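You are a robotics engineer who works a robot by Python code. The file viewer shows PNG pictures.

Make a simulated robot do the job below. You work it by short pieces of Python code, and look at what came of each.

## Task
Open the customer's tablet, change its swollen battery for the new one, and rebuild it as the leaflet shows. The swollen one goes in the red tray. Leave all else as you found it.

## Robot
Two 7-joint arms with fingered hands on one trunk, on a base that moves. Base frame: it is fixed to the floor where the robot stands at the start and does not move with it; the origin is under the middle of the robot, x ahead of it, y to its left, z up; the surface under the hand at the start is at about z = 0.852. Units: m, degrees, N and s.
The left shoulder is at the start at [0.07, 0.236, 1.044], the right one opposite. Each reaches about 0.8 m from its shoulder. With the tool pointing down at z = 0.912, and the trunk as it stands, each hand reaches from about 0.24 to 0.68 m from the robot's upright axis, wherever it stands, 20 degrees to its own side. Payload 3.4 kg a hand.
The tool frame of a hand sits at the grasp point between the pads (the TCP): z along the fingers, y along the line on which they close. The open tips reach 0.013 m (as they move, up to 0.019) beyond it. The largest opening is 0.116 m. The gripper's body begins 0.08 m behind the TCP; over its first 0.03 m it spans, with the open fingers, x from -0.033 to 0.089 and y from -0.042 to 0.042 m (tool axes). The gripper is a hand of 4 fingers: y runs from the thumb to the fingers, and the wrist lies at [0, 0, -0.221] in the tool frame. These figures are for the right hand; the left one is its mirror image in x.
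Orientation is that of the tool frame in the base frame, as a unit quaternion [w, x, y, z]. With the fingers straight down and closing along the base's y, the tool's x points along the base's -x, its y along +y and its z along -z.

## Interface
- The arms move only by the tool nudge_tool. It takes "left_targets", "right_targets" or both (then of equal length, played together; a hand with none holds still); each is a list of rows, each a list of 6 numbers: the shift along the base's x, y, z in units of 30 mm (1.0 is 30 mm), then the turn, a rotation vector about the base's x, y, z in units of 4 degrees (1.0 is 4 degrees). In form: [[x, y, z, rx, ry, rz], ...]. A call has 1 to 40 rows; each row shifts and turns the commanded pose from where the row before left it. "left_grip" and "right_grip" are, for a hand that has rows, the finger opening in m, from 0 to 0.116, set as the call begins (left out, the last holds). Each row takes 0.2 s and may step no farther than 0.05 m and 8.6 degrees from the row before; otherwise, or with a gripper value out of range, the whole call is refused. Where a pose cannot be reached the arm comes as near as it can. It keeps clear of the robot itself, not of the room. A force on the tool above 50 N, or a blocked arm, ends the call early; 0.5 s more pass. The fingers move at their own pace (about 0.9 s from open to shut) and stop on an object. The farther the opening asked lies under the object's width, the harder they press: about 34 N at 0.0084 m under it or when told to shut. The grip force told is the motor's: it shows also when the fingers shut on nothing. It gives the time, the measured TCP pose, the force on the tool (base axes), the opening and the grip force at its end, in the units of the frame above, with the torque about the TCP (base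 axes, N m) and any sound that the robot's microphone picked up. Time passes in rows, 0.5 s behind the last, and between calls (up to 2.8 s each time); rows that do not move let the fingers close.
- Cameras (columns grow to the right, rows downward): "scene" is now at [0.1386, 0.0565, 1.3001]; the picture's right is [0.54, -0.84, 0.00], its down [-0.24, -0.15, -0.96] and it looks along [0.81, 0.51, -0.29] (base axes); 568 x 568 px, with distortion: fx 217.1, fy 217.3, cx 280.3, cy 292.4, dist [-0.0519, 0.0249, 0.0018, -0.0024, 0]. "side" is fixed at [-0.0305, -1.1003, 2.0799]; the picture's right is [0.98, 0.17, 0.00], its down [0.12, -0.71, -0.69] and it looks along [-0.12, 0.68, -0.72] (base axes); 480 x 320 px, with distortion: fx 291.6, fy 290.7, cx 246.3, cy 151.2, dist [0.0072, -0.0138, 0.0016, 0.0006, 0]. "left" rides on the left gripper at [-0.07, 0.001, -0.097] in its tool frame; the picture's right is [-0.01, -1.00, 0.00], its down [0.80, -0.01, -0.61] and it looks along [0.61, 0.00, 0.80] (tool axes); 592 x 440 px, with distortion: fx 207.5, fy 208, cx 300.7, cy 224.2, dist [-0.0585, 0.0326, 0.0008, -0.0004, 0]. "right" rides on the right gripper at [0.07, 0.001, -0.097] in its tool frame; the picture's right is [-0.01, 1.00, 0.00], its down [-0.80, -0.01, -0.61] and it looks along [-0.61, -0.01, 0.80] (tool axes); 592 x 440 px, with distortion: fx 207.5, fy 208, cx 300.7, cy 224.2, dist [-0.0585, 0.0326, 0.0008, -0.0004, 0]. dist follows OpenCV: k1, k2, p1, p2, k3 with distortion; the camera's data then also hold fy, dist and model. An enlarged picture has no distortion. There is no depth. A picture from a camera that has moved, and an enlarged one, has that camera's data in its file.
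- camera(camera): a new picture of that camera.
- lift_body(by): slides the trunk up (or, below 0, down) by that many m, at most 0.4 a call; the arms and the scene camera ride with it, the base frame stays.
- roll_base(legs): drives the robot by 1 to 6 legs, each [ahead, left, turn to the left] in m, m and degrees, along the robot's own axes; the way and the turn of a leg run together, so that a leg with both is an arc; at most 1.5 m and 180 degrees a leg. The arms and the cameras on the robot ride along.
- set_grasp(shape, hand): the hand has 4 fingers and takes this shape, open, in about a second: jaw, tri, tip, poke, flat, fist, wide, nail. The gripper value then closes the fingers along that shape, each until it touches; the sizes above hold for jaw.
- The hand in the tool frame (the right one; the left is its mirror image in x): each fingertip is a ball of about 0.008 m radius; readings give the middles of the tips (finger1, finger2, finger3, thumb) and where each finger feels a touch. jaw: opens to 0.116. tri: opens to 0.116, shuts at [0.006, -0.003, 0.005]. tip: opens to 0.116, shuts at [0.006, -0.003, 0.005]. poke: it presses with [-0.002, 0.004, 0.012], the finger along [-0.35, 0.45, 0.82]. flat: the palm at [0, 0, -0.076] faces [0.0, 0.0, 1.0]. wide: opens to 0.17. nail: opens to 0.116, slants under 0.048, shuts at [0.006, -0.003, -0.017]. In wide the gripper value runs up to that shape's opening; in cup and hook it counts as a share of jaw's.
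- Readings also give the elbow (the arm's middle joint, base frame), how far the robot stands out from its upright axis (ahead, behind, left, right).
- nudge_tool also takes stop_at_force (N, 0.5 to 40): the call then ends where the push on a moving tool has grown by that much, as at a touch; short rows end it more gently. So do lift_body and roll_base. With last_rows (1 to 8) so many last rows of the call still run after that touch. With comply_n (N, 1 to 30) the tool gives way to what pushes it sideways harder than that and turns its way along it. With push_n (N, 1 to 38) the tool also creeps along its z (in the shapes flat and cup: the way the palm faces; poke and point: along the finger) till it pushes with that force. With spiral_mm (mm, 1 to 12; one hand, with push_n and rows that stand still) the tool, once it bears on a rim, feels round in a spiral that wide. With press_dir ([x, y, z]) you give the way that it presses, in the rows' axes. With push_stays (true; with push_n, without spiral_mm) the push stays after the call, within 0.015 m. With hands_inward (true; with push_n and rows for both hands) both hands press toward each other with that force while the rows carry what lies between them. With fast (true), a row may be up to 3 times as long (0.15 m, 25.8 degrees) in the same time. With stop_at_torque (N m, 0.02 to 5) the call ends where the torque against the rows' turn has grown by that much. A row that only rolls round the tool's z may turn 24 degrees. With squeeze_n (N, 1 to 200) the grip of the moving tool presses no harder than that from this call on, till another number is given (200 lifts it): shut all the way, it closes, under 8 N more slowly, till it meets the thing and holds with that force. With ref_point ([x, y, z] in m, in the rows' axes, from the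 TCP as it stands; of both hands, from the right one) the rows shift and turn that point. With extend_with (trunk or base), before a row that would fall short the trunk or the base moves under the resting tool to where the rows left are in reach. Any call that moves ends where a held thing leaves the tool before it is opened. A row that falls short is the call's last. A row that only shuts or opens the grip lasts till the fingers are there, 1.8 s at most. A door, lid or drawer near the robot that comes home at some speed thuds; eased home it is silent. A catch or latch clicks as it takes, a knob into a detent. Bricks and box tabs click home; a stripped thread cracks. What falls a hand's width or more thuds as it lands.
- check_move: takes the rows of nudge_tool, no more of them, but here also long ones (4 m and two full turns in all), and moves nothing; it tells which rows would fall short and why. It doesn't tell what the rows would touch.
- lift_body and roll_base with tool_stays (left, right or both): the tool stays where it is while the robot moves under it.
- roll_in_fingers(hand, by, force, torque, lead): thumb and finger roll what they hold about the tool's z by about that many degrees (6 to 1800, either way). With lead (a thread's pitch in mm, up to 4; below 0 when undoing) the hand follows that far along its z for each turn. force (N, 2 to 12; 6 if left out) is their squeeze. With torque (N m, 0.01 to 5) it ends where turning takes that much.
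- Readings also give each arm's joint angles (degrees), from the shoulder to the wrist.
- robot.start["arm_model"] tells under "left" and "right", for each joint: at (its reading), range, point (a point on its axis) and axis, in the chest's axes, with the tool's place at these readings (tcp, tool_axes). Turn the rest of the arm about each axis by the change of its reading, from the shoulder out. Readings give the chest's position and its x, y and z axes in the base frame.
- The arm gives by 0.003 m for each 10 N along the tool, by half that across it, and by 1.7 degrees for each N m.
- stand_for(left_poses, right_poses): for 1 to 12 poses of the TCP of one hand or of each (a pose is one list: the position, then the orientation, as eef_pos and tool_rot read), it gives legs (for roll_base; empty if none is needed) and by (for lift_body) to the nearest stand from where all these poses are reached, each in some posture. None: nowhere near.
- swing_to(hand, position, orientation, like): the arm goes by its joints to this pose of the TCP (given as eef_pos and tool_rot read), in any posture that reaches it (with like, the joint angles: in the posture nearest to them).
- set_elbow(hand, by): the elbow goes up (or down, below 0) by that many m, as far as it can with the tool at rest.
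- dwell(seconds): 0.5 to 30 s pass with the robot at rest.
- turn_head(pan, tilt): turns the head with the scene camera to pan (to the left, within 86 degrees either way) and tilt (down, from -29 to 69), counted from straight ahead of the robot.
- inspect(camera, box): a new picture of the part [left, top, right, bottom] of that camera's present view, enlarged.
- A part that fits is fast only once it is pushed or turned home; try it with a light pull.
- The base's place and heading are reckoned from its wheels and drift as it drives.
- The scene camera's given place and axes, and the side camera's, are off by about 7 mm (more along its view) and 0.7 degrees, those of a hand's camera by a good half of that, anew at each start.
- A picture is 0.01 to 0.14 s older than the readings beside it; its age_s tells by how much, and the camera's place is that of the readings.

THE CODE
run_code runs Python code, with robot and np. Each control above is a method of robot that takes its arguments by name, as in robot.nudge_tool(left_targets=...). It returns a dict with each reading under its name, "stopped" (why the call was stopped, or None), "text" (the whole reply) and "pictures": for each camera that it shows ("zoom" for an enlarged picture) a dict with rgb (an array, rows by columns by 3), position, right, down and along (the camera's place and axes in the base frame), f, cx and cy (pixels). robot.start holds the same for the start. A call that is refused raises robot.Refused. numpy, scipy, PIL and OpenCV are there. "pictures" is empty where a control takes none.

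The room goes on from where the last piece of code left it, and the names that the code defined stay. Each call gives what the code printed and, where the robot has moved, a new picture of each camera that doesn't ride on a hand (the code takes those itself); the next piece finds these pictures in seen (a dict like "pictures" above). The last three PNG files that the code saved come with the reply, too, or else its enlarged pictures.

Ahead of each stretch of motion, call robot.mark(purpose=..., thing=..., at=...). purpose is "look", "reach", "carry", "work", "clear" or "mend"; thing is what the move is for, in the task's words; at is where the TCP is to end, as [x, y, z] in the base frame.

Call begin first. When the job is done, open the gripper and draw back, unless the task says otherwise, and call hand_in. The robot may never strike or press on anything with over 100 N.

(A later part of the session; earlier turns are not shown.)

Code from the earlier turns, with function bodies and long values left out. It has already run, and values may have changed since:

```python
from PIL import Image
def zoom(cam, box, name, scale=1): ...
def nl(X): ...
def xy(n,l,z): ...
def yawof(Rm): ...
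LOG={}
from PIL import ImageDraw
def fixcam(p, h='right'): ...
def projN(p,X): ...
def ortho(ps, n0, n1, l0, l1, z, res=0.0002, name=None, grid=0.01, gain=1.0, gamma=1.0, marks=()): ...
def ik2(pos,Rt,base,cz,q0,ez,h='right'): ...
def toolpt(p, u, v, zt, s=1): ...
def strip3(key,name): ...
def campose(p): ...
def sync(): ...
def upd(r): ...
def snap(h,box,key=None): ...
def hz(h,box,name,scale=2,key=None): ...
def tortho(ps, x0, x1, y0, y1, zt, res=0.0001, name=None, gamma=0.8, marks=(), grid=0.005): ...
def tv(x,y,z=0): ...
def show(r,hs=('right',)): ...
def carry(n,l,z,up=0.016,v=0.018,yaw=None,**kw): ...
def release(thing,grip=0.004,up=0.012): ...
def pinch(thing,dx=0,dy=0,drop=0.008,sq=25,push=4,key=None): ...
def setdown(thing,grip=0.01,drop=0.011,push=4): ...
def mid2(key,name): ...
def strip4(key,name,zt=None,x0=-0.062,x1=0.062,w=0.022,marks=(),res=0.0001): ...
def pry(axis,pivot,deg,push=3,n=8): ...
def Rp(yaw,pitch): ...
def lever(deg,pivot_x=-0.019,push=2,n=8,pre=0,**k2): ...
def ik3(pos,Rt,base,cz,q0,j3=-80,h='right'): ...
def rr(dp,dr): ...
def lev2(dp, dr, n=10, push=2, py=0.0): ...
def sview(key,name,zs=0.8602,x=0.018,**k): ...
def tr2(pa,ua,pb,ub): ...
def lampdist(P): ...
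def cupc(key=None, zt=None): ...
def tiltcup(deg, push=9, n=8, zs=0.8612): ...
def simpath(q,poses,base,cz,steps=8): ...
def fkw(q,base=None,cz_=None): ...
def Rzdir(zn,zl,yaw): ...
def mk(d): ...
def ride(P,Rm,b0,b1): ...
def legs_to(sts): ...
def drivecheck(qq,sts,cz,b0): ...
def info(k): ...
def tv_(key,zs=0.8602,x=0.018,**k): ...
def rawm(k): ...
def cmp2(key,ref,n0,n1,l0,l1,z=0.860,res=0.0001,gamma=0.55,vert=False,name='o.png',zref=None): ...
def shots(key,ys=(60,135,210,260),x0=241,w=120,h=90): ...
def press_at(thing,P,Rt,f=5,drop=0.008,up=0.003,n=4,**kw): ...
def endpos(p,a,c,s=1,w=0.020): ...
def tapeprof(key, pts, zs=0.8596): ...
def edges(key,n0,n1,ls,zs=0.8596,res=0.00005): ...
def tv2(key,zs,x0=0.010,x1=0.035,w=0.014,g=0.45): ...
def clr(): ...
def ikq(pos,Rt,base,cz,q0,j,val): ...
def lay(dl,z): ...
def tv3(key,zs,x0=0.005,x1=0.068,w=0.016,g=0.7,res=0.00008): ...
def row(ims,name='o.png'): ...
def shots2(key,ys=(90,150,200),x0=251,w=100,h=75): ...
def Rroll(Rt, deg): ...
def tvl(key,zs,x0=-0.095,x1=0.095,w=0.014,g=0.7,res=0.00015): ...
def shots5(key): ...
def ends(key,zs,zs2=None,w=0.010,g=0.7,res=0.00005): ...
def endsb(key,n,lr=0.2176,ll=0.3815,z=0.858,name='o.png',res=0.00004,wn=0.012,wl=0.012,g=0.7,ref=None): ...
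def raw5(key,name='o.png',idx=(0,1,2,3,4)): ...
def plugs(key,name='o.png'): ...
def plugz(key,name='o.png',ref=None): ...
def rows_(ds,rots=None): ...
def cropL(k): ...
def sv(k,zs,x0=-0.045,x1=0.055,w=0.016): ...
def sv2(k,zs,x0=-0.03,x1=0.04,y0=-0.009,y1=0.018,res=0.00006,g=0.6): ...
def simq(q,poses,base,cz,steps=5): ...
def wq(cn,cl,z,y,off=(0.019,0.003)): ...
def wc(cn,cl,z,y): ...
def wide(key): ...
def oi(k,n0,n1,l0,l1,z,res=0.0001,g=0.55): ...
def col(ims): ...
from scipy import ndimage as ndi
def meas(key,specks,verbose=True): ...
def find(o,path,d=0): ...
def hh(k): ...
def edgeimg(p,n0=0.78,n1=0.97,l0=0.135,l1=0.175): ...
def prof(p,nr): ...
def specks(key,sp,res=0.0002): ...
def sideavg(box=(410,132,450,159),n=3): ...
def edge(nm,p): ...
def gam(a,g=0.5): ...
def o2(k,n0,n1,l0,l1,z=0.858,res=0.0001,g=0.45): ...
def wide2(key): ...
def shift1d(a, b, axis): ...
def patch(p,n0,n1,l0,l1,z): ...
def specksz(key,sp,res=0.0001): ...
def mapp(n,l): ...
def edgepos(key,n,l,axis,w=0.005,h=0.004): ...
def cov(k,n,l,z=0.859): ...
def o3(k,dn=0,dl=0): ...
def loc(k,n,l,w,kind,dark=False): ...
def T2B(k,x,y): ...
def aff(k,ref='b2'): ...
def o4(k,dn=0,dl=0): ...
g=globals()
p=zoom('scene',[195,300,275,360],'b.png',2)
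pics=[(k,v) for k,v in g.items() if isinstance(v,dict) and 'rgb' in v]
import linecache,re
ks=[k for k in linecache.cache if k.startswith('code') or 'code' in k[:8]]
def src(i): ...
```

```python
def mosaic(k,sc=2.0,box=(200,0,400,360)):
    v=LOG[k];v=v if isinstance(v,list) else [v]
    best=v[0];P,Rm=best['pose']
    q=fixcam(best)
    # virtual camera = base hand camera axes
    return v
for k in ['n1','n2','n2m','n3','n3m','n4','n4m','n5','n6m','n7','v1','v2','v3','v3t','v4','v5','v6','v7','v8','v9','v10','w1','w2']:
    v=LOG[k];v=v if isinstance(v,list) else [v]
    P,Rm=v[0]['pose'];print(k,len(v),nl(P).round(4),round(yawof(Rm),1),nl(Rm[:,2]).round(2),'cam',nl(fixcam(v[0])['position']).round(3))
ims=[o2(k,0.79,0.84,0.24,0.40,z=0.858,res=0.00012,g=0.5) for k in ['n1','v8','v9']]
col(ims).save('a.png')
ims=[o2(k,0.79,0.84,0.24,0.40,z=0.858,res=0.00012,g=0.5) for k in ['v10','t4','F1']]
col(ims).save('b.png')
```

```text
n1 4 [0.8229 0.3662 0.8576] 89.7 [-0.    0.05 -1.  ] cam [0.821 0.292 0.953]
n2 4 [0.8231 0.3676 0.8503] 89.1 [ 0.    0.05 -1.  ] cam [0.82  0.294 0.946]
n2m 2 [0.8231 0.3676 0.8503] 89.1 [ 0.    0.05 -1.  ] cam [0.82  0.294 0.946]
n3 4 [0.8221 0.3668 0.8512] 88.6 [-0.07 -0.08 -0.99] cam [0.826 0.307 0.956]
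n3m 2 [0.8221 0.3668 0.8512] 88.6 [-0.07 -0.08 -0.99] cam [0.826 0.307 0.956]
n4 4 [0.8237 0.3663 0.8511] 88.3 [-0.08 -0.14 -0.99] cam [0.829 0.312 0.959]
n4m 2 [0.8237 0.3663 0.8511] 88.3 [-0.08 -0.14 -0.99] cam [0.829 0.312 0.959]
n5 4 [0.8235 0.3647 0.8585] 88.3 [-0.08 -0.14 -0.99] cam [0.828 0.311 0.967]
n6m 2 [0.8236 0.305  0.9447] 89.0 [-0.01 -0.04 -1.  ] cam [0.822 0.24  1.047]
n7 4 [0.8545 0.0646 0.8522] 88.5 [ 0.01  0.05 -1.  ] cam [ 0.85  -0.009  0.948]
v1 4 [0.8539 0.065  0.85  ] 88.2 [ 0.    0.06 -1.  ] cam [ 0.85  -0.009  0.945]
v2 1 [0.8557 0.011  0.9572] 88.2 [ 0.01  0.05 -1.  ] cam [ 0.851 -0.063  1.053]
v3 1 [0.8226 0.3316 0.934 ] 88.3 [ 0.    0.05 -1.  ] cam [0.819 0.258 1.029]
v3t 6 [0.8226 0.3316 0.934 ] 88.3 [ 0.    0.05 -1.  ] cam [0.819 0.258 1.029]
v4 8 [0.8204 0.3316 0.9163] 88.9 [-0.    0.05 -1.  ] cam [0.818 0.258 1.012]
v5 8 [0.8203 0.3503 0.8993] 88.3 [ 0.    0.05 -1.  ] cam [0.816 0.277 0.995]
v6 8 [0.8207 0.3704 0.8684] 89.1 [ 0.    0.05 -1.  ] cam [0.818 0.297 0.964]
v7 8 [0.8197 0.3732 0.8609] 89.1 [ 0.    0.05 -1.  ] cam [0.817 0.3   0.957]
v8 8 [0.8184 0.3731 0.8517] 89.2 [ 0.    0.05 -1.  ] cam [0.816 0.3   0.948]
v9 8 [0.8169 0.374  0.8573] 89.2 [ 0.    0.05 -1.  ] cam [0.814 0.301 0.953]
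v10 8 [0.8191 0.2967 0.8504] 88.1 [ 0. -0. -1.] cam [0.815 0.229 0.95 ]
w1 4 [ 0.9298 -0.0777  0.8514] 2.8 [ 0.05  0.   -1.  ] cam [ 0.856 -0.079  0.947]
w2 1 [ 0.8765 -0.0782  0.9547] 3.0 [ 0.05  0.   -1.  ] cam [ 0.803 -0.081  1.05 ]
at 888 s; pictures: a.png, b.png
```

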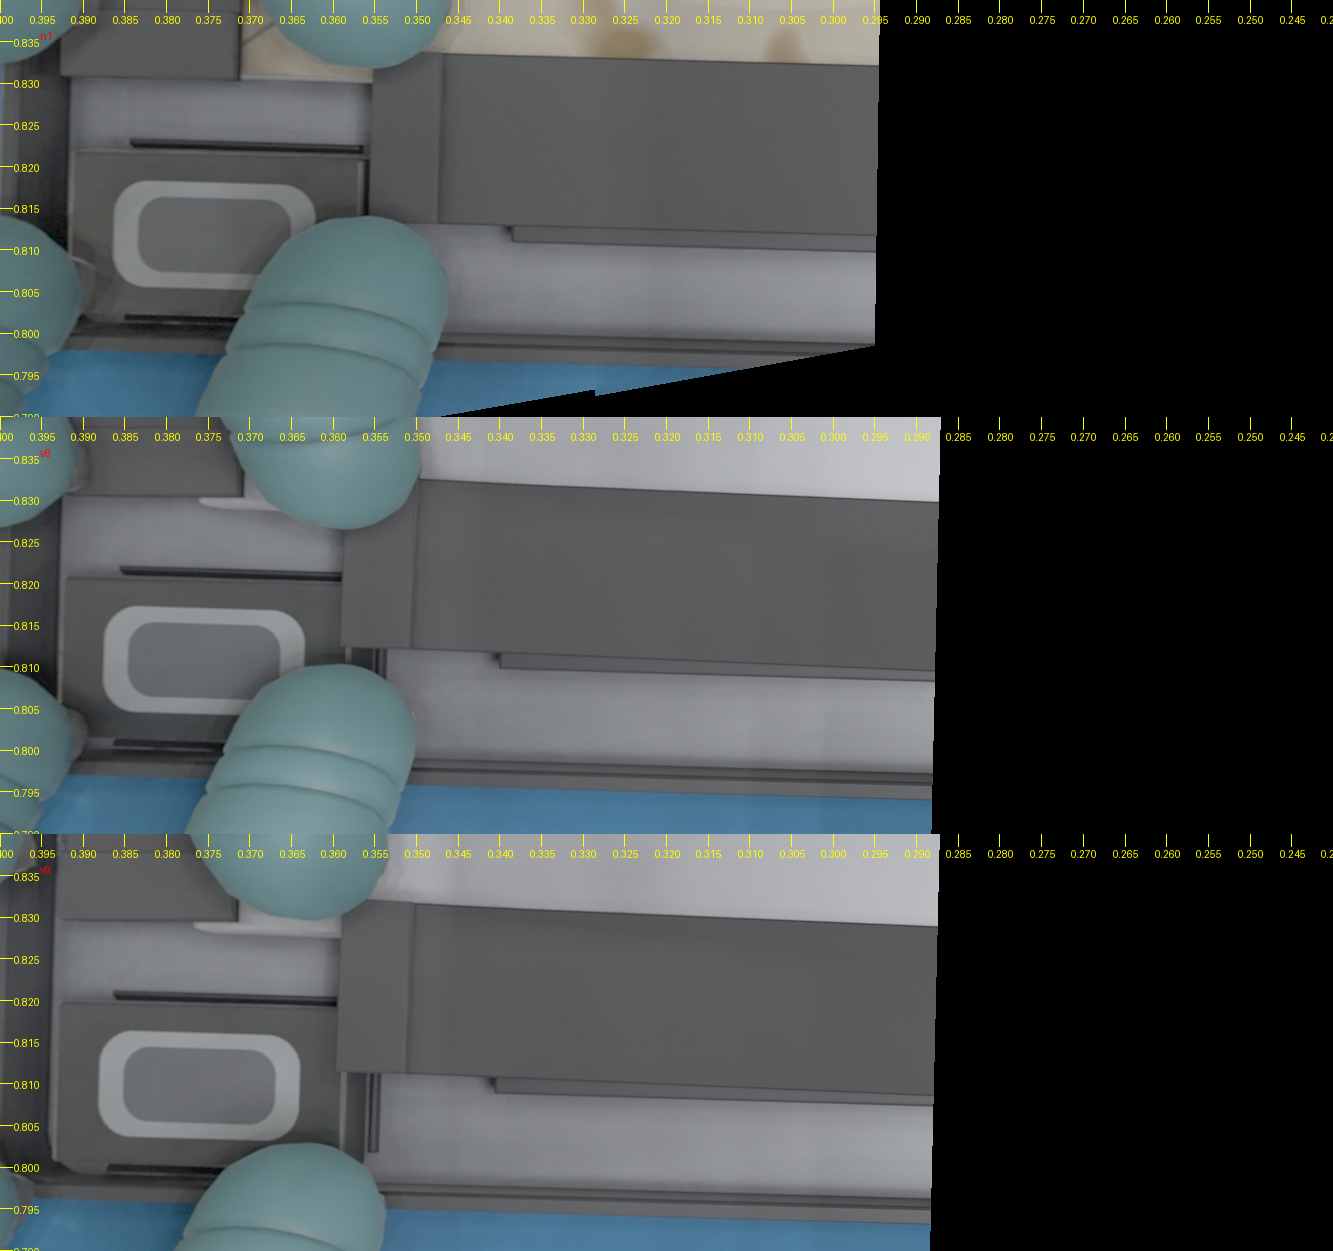

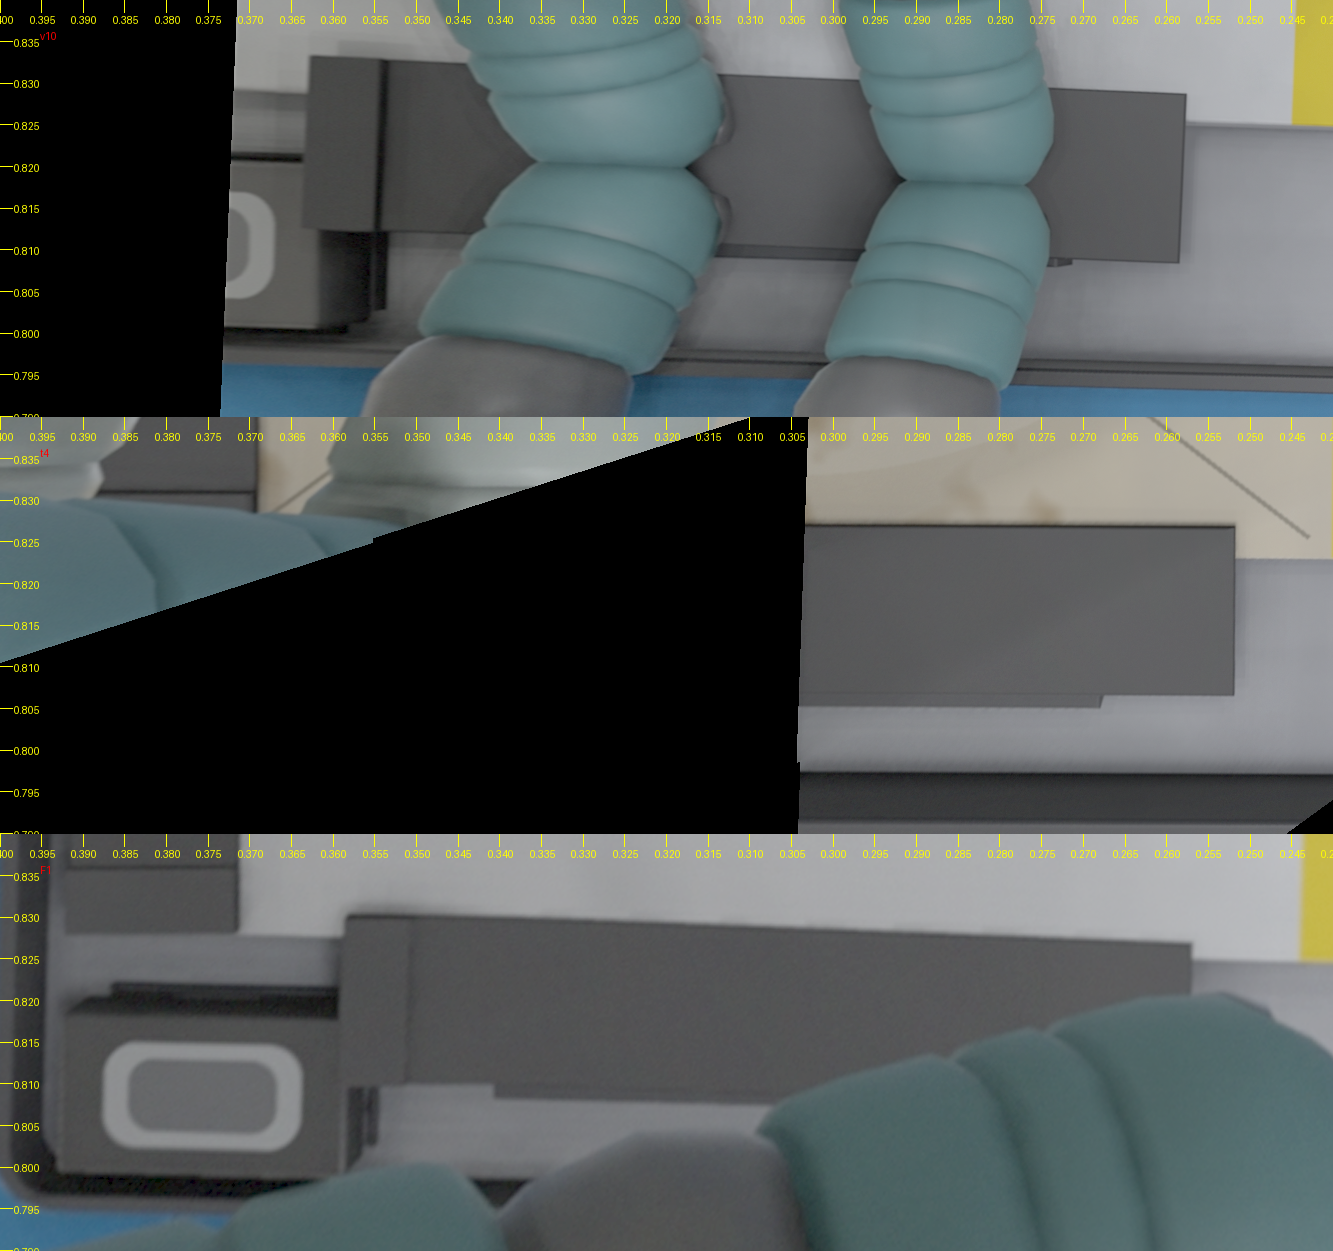

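```python
def rawmos(k,sc=2.2):
    v=LOG[k];v=v if isinstance(v,list) else [v]
    P,Rm=v[0]['pose']
    return tortho(v,-0.03,0.13,-0.03,0.03,(0.858-P[2])/Rm[2,2],0.00022,None,gamma=0.6,grid=0.01)
ims=[]
for k in ['n4','n5','v4','v5','v6','v7']:
    im=rawmos(k);ImageDraw.Draw(im).text((40,30),k,fill=(255,0,0));ims.append(im)
row(ims,'a.png')
row([Image.fromarray(LOG[k]['rgb'] if isinstance(LOG[k],dict) else LOG[k][0]['rgb']) for k in ['v2','v3','n6m']],'b.png')
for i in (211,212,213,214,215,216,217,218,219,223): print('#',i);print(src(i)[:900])
```

```text
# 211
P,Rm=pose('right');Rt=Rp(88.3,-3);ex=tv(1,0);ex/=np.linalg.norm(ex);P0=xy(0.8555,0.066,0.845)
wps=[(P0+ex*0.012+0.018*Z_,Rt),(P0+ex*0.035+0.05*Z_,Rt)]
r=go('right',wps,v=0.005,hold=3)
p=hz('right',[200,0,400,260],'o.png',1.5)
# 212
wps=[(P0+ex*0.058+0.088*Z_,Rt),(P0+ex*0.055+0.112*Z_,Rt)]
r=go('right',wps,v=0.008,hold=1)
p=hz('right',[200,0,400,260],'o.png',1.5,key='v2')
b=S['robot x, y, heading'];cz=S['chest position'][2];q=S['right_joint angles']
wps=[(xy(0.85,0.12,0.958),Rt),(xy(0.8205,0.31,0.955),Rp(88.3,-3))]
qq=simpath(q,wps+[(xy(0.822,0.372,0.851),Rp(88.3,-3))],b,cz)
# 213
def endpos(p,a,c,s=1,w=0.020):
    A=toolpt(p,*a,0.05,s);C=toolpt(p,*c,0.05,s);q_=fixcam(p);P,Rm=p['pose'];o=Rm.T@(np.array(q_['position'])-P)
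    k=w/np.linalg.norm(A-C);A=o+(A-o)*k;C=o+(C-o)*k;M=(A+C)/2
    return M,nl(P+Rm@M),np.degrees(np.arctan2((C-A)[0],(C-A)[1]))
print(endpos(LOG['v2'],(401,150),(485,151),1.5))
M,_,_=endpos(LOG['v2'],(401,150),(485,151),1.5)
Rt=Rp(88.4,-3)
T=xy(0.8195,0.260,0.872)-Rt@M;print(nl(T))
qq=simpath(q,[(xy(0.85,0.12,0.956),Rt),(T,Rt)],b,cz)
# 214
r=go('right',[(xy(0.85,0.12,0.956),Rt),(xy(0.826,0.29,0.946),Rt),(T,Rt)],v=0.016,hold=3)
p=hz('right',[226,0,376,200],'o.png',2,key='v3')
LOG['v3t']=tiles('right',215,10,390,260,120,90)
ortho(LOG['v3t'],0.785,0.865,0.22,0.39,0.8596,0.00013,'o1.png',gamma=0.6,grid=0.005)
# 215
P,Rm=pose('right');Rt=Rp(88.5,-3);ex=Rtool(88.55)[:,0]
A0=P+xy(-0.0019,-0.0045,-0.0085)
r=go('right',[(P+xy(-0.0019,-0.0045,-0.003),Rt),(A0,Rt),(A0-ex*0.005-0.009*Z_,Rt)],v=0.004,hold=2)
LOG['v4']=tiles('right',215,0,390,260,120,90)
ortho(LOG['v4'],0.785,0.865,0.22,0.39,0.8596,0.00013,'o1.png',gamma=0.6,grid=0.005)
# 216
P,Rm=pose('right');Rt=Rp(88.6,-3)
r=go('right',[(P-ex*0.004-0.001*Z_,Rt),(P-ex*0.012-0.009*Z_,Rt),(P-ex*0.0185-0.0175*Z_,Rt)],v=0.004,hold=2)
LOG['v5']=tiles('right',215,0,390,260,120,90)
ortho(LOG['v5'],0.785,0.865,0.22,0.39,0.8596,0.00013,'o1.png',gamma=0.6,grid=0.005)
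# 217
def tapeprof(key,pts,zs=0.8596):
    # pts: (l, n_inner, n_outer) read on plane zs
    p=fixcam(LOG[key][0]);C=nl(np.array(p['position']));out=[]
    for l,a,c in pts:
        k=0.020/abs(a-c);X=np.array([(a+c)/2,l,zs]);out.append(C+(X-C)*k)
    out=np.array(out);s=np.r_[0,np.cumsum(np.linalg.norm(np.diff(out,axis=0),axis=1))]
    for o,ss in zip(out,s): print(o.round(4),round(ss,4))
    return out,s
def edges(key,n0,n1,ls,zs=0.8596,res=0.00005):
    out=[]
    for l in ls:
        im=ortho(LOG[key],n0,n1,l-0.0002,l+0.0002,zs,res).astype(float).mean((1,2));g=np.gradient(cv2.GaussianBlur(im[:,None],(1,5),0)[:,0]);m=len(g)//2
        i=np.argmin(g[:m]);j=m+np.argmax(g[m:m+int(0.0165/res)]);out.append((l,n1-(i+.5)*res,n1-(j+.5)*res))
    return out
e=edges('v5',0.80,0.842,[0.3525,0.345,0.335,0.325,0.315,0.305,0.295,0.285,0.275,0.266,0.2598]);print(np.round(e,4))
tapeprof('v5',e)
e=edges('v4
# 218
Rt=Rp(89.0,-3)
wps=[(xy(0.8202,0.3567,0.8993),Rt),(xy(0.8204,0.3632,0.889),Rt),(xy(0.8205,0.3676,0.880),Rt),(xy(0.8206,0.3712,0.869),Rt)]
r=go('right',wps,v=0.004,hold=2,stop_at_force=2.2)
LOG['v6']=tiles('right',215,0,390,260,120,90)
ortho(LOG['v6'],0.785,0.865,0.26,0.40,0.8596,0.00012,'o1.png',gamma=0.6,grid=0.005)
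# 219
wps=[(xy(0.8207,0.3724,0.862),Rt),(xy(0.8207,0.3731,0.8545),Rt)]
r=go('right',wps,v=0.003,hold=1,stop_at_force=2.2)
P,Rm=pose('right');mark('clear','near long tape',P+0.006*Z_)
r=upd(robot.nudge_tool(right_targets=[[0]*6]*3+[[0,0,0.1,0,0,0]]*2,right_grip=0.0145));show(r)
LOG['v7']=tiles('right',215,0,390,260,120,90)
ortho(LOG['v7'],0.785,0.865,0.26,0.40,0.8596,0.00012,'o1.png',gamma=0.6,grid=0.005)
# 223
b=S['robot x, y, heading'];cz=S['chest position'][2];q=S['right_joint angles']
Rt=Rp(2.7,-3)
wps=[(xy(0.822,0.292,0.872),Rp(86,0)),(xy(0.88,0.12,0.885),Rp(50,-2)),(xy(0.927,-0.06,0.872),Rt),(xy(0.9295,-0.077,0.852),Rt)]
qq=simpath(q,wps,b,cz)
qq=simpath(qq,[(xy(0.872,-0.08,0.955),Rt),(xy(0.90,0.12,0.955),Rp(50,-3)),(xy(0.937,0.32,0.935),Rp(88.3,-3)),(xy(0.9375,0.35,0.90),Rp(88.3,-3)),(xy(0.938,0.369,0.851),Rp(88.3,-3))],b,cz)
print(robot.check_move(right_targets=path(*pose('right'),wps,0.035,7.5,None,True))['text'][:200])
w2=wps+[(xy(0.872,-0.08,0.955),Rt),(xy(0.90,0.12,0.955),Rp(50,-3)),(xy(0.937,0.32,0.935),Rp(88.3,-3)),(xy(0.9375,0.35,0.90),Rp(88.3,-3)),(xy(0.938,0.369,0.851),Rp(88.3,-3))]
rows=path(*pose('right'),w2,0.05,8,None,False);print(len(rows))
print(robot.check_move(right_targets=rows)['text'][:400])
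at 888 s; pictures: a.png, b.png
```

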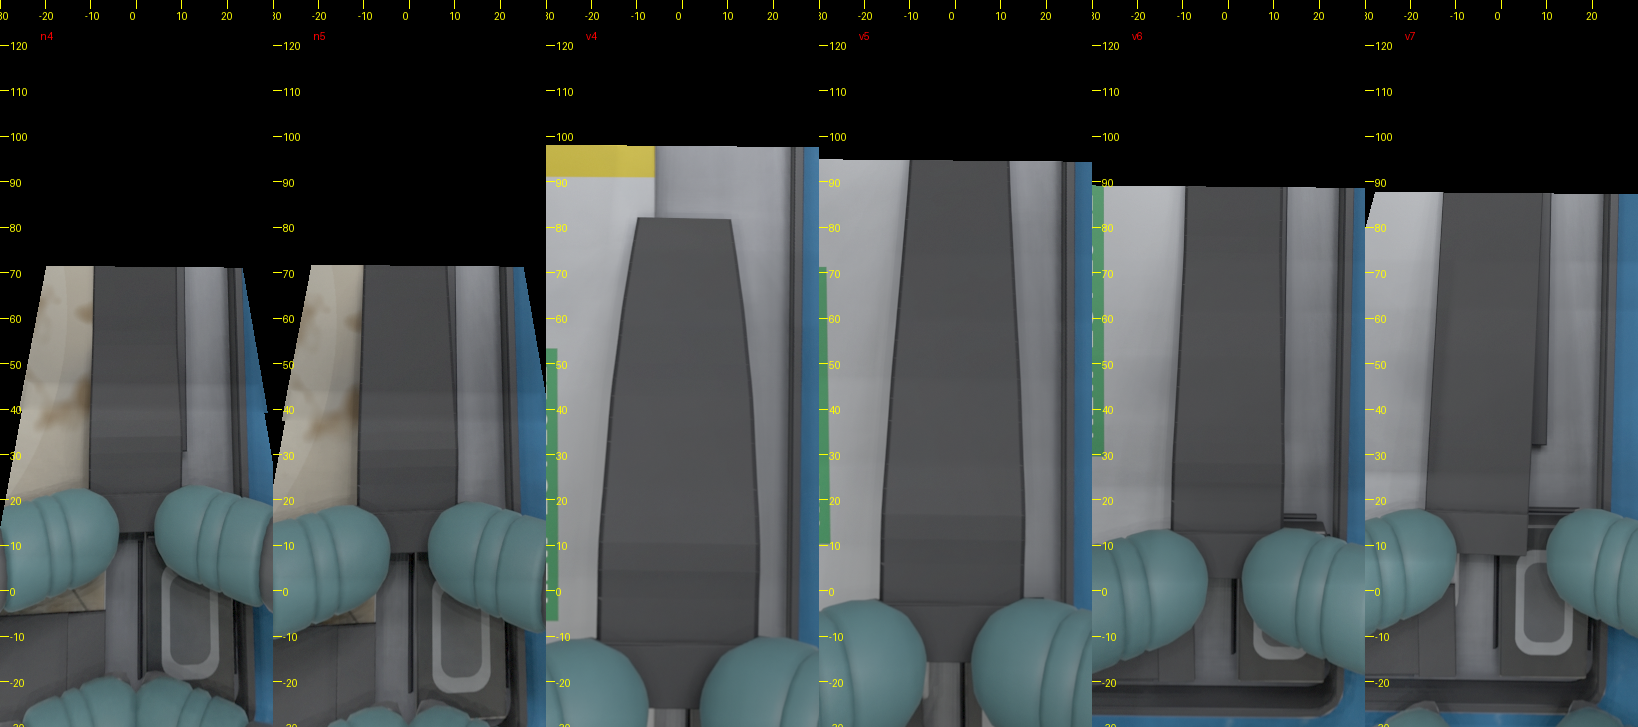

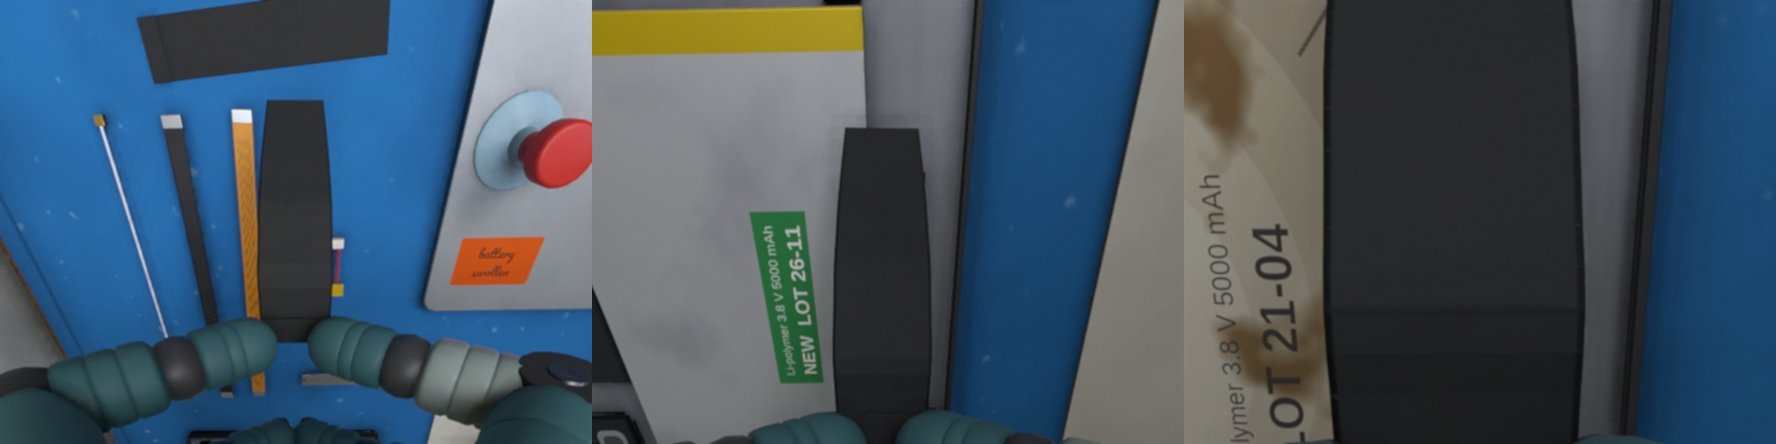

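```python
def sees(k,n,l,z=0.859):
    v=LOG[k];v=v if isinstance(v,list) else [v];b=0
    for p in v:
        if not isinstance(p,dict) or 'rgb' not in p: continue
        try: q=fixcam(p)
        except Exception: continue
        u,w,d=projN(q,xy(n,l,z)[None,None,:]);H,W=p['rgb'].shape[:2]
        if d[0,0]>0 and 5<u[0,0]<W-5 and 5<w[0,0]<H-5: b=max(b,q['f']/d[0,0]/1000)
    return b
for k in LOG:
    try:
        a=[sees(k,0.82,0.355),sees(k,0.82,0.30),sees(k,0.82,0.26),sees(k,0.807,0.196)]
    except Exception as e: continue
    if max(a)>2.5:
        v=LOG[k];v=v if isinstance(v,list) else [v]
        print(k,np.round(a,1),nl(fixcam(v[0])['position']).round(3))
```

```text
cup5 [0.  3.8 3.8 3.6] [0.922 0.269 0.984]
t0 [4.5 4.6 4.6 4.5] [0.945 0.254 1.059]
b1 [0.  0.  3.4 3.3] [0.945 0.209 0.985]
b6 [0. 0. 5. 0.] [0.944 0.211 0.957]
t2 [0.  0.  9.8 0. ] [0.912 0.228 0.974]
t3 [ 0.   0.   7.6 10.7] [0.91  0.205 0.994]
t4 [0.  7.8 9.5 0. ] [0.922 0.233 0.982]
n1 [ 9.  12.8  0.   0. ] [0.821 0.292 0.953]
n2 [ 9.5 14.   0.   0. ] [0.82  0.294 0.946]
n2m [11.5  0.   0.   0. ] [0.82  0.294 0.946]
n3 [ 9.4 12.6  0.   0. ] [0.826 0.307 0.956]
n3m [11.3  0.   0.   0. ] [0.826 0.307 0.956]
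n4 [ 9.3 12.1  0.   0. ] [0.829 0.312 0.959]
n4m [11.3  0.   0.   0. ] [0.829 0.312 0.959]
n5 [ 8.7 11.   0.   0. ] [0.828 0.311 0.967]
n6m [5.6 6.4 0.  0. ] [0.822 0.24  1.047]
n7 [0.  0.  4.2 5. ] [ 0.85  -0.009  0.948]
k1 [8.6 0.  0.  0. ] [0.893 0.377 0.951]
k2 [9. 0. 0. 0.] [0.893 0.376 0.945]
k2m [10.9  0.   0.   0. ] [0.893 0.376 0.945]
k3m [10.9  0.   0.   0. ] [0.892 0.375 0.946]
k4 [9.1 0.  0.  0. ] [0.879 0.375 0.954]
k4m [10.9  0.   0.   0. ] [0.879 0.375 0.954]
k5 [8.4 6.5 5.5 4.5] [0.837 0.432 0.952]
k6 [8.6 6.6 5.6 4.5] [0.834 0.436 0.946]
k6m [10.3  0.   0.   0. ] [0.834 0.436 0.946]
k7 [8.5 6.6 5.5 4.5] [0.836 0.436 0.947]
k7m [10.3  0.   0.   0. ] [0.836 0.436 0.947]
k8 [8.3 6.4 5.5 4.5] [0.834 0.439 0.948]
k8m [10.  0.  0.  0.] [0.834 0.439 0.948]
k9 [8.4 6.5 5.5 4.5] [0.835 0.439 0.946]
k9m [10.1  0.   0.   0. ] [0.835 0.439 0.946]
k10 [8.5 6.6 5.6 4.5] [0.832 0.438 0.945]
k11 [8.6 6.7 5.9 0. ] [0.832 0.429 0.952]
k12 [8.5 6.8 6.  0. ] [0.836 0.423 0.957]
k13 [8.3 6.8 6.1 0. ] [0.838 0.417 0.964]
k14 [8.1 6.7 5.8 0. ] [0.842 0.421 0.965]
k15 [8.4 6.9 6.2 0. ] [0.833 0.413 0.966]
k15z [8.3 0.  0.  0. ] [0.833 0.413 0.966]
k16 [9. 0. 0. 0.] [0.833 0.413 0.966]
k17 [8.  6.3 5.4 4.4] [0.821 0.437 0.955]
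k18 [8.5 6.6 5.6 4.6] [0.821 0.434 0.949]
k19 [8.  6.3 5.3 4.4] [0.82  0.433 0.959]
k20 [8.5 0.  0.  0. ] [0.82  0.433 0.959]
k21 [9.8 0.  0.  0. ] [0.87  0.38  0.952]
k22 [10.5  0.   0.   0. ] [0.868 0.378 0.945]
k23 [9.7 0.  0.  0. ] [0.87  0.377 0.955]
B1 [0.  7.1 5.7 4.3] [0.88  0.314 0.997]
B2 [4.7 4.7 4.7 4.4] [0.93  0.3   0.992]
nb4t [3.6 3.6 3.6 3.5] [0.936 0.29  1.023]
nb5 [5.1 5.2 5.2 4.9] [0.928 0.299 0.986]
nb6 [5.2 5.3 5.3 5. ] [0.928 0.298 0.982]
nb7 [5.3 5.3 5.3 5.1] [0.929 0.298 0.98 ]
nb8 [5.3 5.4 5.4 5.1] [0.927 0.299 0.979]
u4t [5.  5.1 0.  0. ] [0.919 0.375 1.001]
u5 [8.5 0.  0.  0. ] [0.893 0.375 0.953]
u6 [8.9 0.  0.  0. ] [0.89  0.377 0.949]
u7 [8.1 0.  0.  0. ] [0.894 0.377 0.961]
u8 [8.4 0.  0.  0. ] [0.889 0.379 0.959]
u9 [9.2 0.  0.  0. ] [0.887 0.38  0.948]
u10 [8.7 0.  0.  0. ] [0.888 0.379 0.954]
u11 [7.8 0.  0.  0. ] [0.92  0.377 0.946]
u12 [8.5 0.  0.  0. ] [0.901 0.376 0.947]
v1 [0.  0.  4.2 5.1] [ 0.85  -0.009  0.945]
v3 [2.3 2.9 3.4 0. ] [0.819 0.258 1.029]
v3t [5.3 6.3 7.5 0. ] [0.819 0.258 1.029]
v4 [5.6 6.9 8.4 0. ] [0.818 0.258 1.012]
v5 [ 6.6  8.3 10.7  0. ] [0.816 0.277 0.995]
v6 [ 8.6 12.1  0.   0. ] [0.818 0.297 0.964]
v7 [ 9.2 13.3  0.   0. ] [0.817 0.3   0.957]
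v8 [ 9.8 14.6  0.   0. ] [0.816 0.3   0.948]
v9 [ 9.5 13.9  0.   0. ] [0.814 0.301 0.953]
v10 [ 6.8  8.7 11.   0. ] [0.815 0.229 0.95 ]
w3t [4.1 0.  0.  0. ] [0.93  0.21  1.063]
d10 [6.1 0.  0.  0. ] [0.86  0.161 0.955]
z4 [0.  0.  6.5 6.2] [0.948 0.218 0.957]
F1 [3.5 3.5 3.6 3.5] [0.948 0.215 1.114]
C4 [2.7 2.9 3.1 3.6] [ 0.659 -0.085  0.99 ]
C6 [0.  3.  3.2 3.7] [ 0.654 -0.084  0.979]
C7 [2.6 2.9 3.1 3.5] [ 0.655 -0.086  0.997]
C8 [5.8 5.9 5.9 5.7] [0.926 0.274 0.994]
C9 [6.1 6.2 6.2 6. ] [0.926 0.274 0.983]
C10 [6.1 6.2 6.2 6. ] [0.926 0.273 0.983]
C11 [6.2 6.3 6.3 6.1] [0.925 0.274 0.98 ]
C13 [6.1 6.2 6.2 5.9] [0.927 0.273 0.982]
C14 [6.  6.1 6.1 5.9] [0.926 0.275 0.986]
C15 [6.3 6.4 6.4 6.2] [0.912 0.275 0.988]
C16 [6.2 6.3 6.3 6.1] [0.924 0.273 0.98 ]
C18 [6.1 6.2 6.2 6. ] [0.927 0.273 0.982]
C19 [6.4 6.5 6.5 6.3] [0.926 0.273 0.973]
C22 [6.1 6.2 6.2 6. ] [0.927 0.274 0.981]
C23 [3.9 4.3 0.  0. ] [0.924 0.219 0.974]
C24 [3.8 4.2 0.  0. ] [0.926 0.219 0.979]
C25 [5.1 5.7 6.2 6.8] [0.926 0.219 0.979]
D1 [6.  6.9 7.5 8.2] [0.926 0.218 0.977]
D2 [6.1 6.9 7.6 8.2] [0.926 0.219 0.976]
at 888 s; pictures: none, as the robot has not moved
```

```python
o2('B2',0.785,0.965,0.14,0.41,z=0.858,res=0.00018,g=0.55).save('a.png')
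o2('nb8',0.785,0.965,0.14,0.41,z=0.858,res=0.00018,g=0.55).save('b.png')
o2('B1',0.785,0.965,0.14,0.41,z=0.858,res=0.00018,g=0.55).save('c.png')
```

```text
at 888 s; pictures: a.png, b.png, c.png
```

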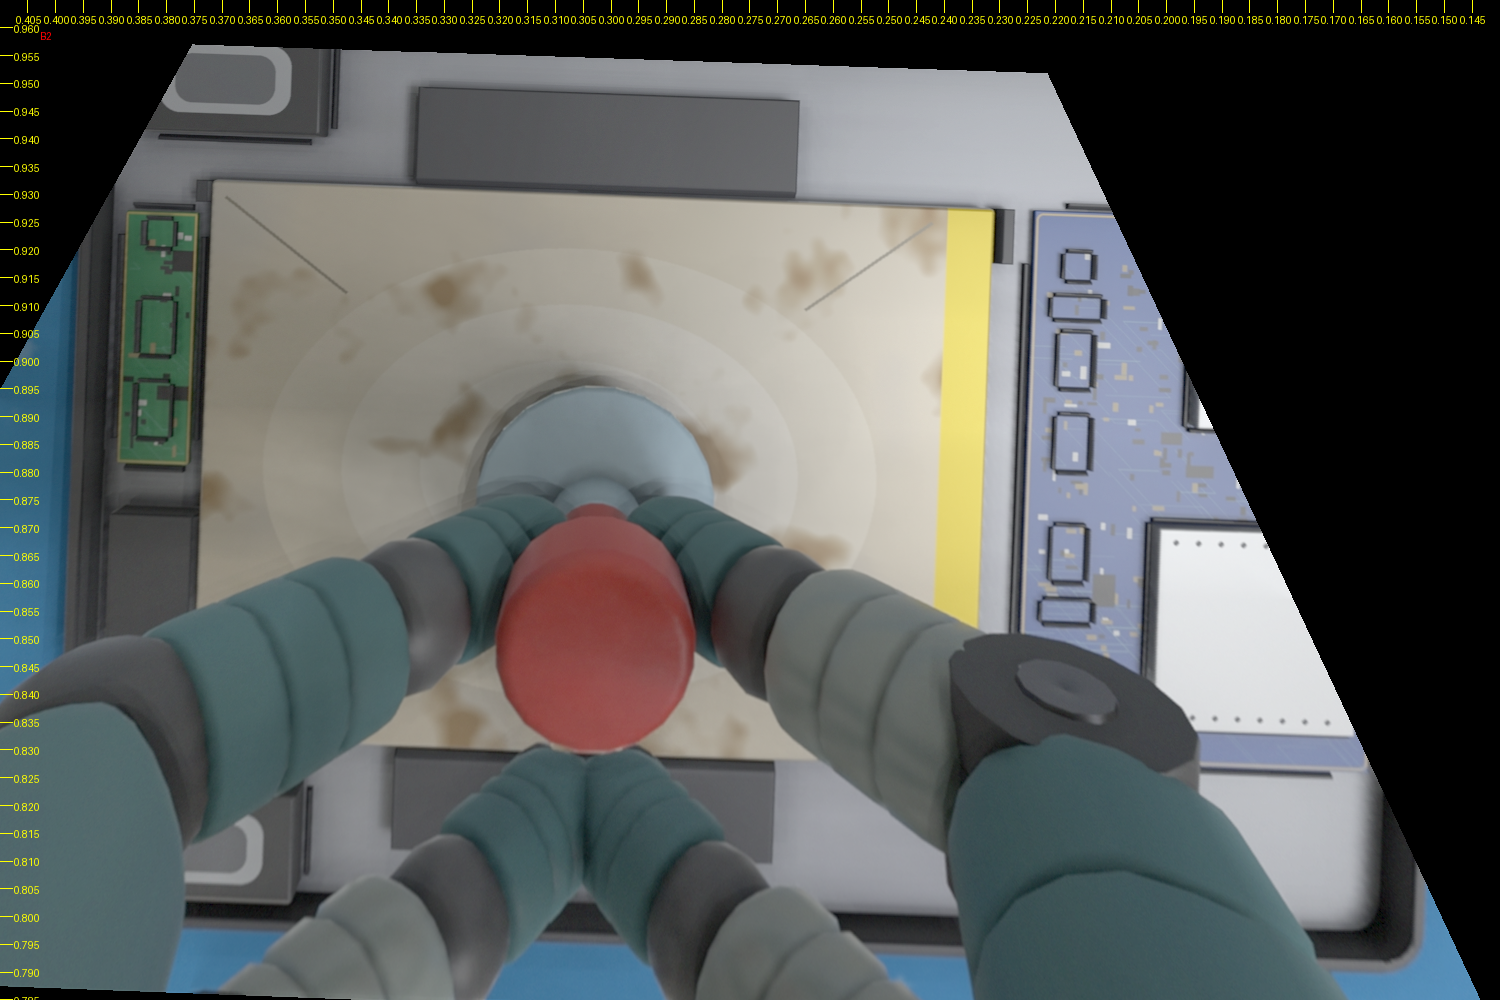

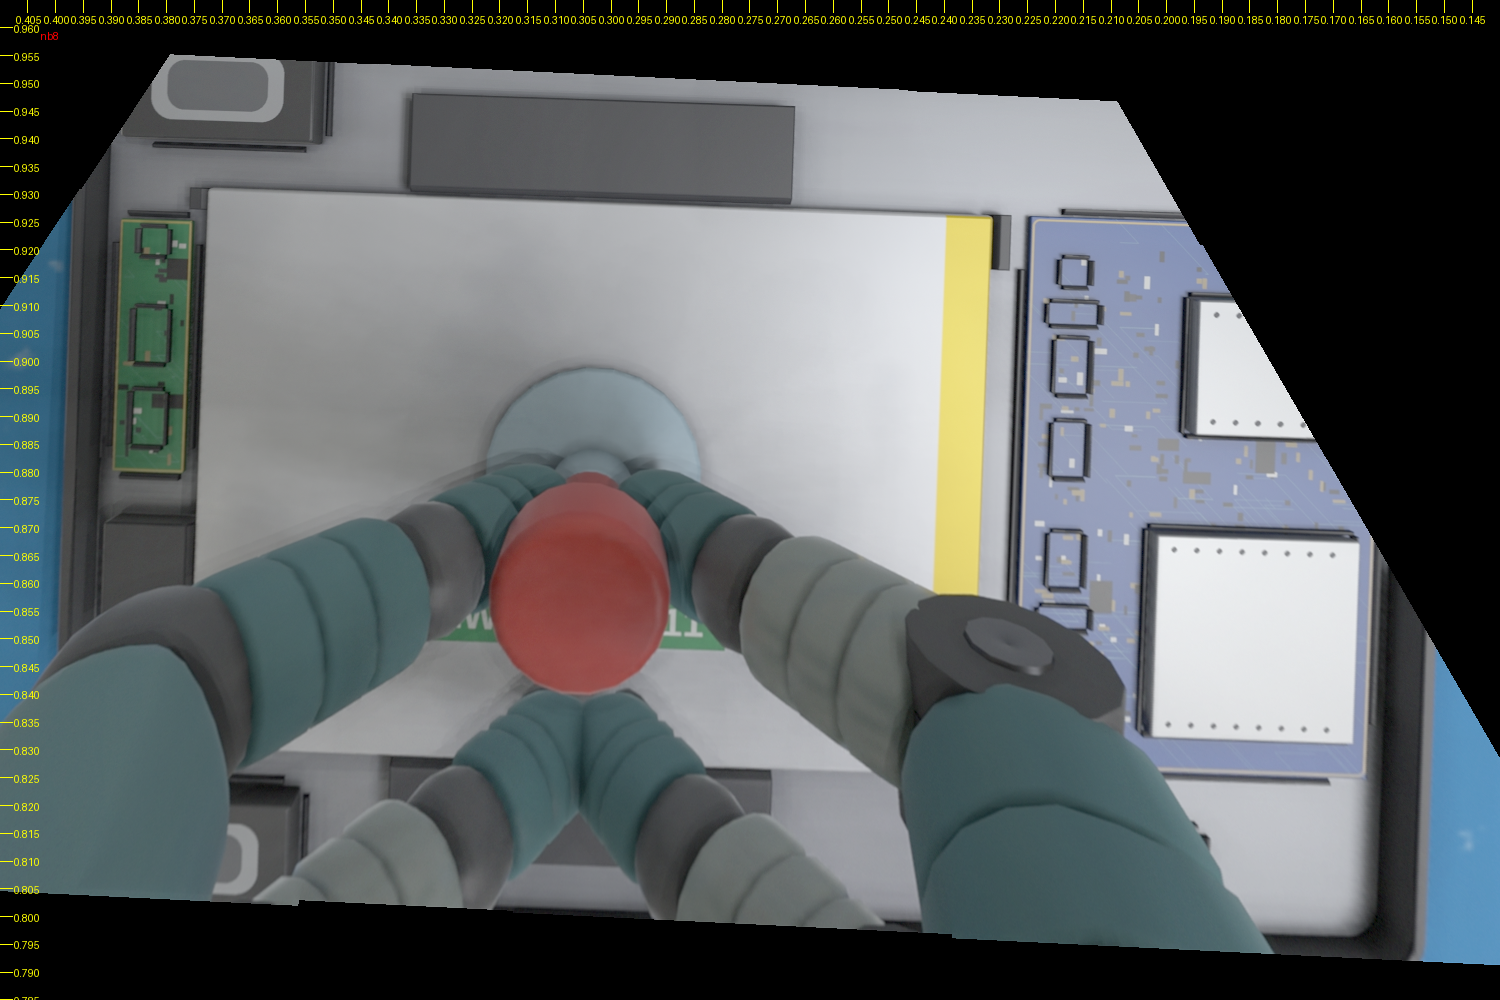

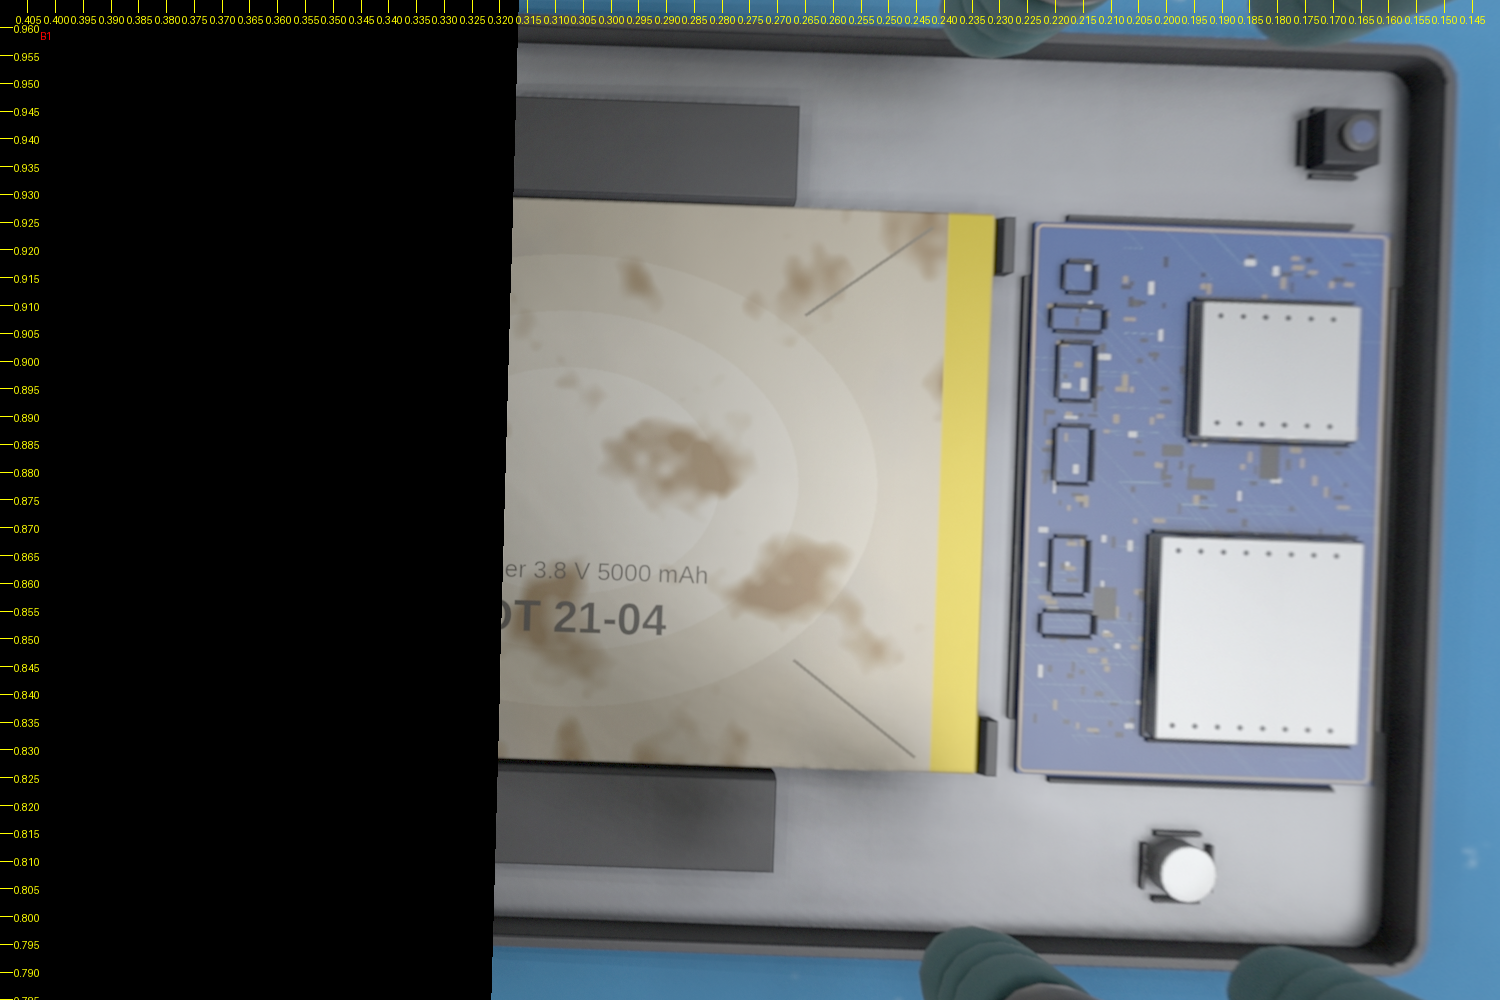

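```python
def eprof(k,ls,nguess,slope,sign,z=0.8596,hw=0.0014,res=0.00004,wl=0.001):
    v=LOG[k];v=v if isinstance(v,list) else [v];out=[]
    for l in ls:
        n0=nguess+slope*(l-0.30)
        im=ortho(v,n0-hw,n0+hw,l-wl,l+wl,z,res).astype(float).mean((1,2))
        gr=np.gradient(ndi.gaussian_filter1d(im,2.5))*sign
        i=np.argmax(gr[4:-4])+4;w=np.clip(gr-0.4*gr[i],0,None);w[:max(0,i-12)]=0;w[i+13:]=0
        out.append(n0+hw-((w*np.arange(len(w))).sum()/max(w.sum(),1e-9)+.5)*res if im.min()>0 else np.nan)
    return np.array(out)
import matplotlib;matplotlib.use('Agg');import matplotlib.pyplot as plt
ims=[o2(k,0.80,0.84,0.235,0.38,z=0.8596,res=0.0001,g=0.5) for k in ['t0','F1','v9','v10']]
col(ims).save('a.png')
```

```text
Traceback (most recent call last):
  File "code388", line 10, in <module>
    import matplotlib;matplotlib.use('Agg');import matplotlib.pyplot as plt
    ^^^^^^^^^^^^^^^^^
ModuleNotFoundError: No module named 'matplotlib'
at 888 s; pictures: none, as the robot has not moved
```

```python
ims=[o2(k,0.80,0.84,0.235,0.38,z=0.8596,res=0.0001,g=0.5) for k in ['t0','F1','v9','v10']]
col(ims).save('a.png')
```

```text
at 888 s; pictures: a.png
```

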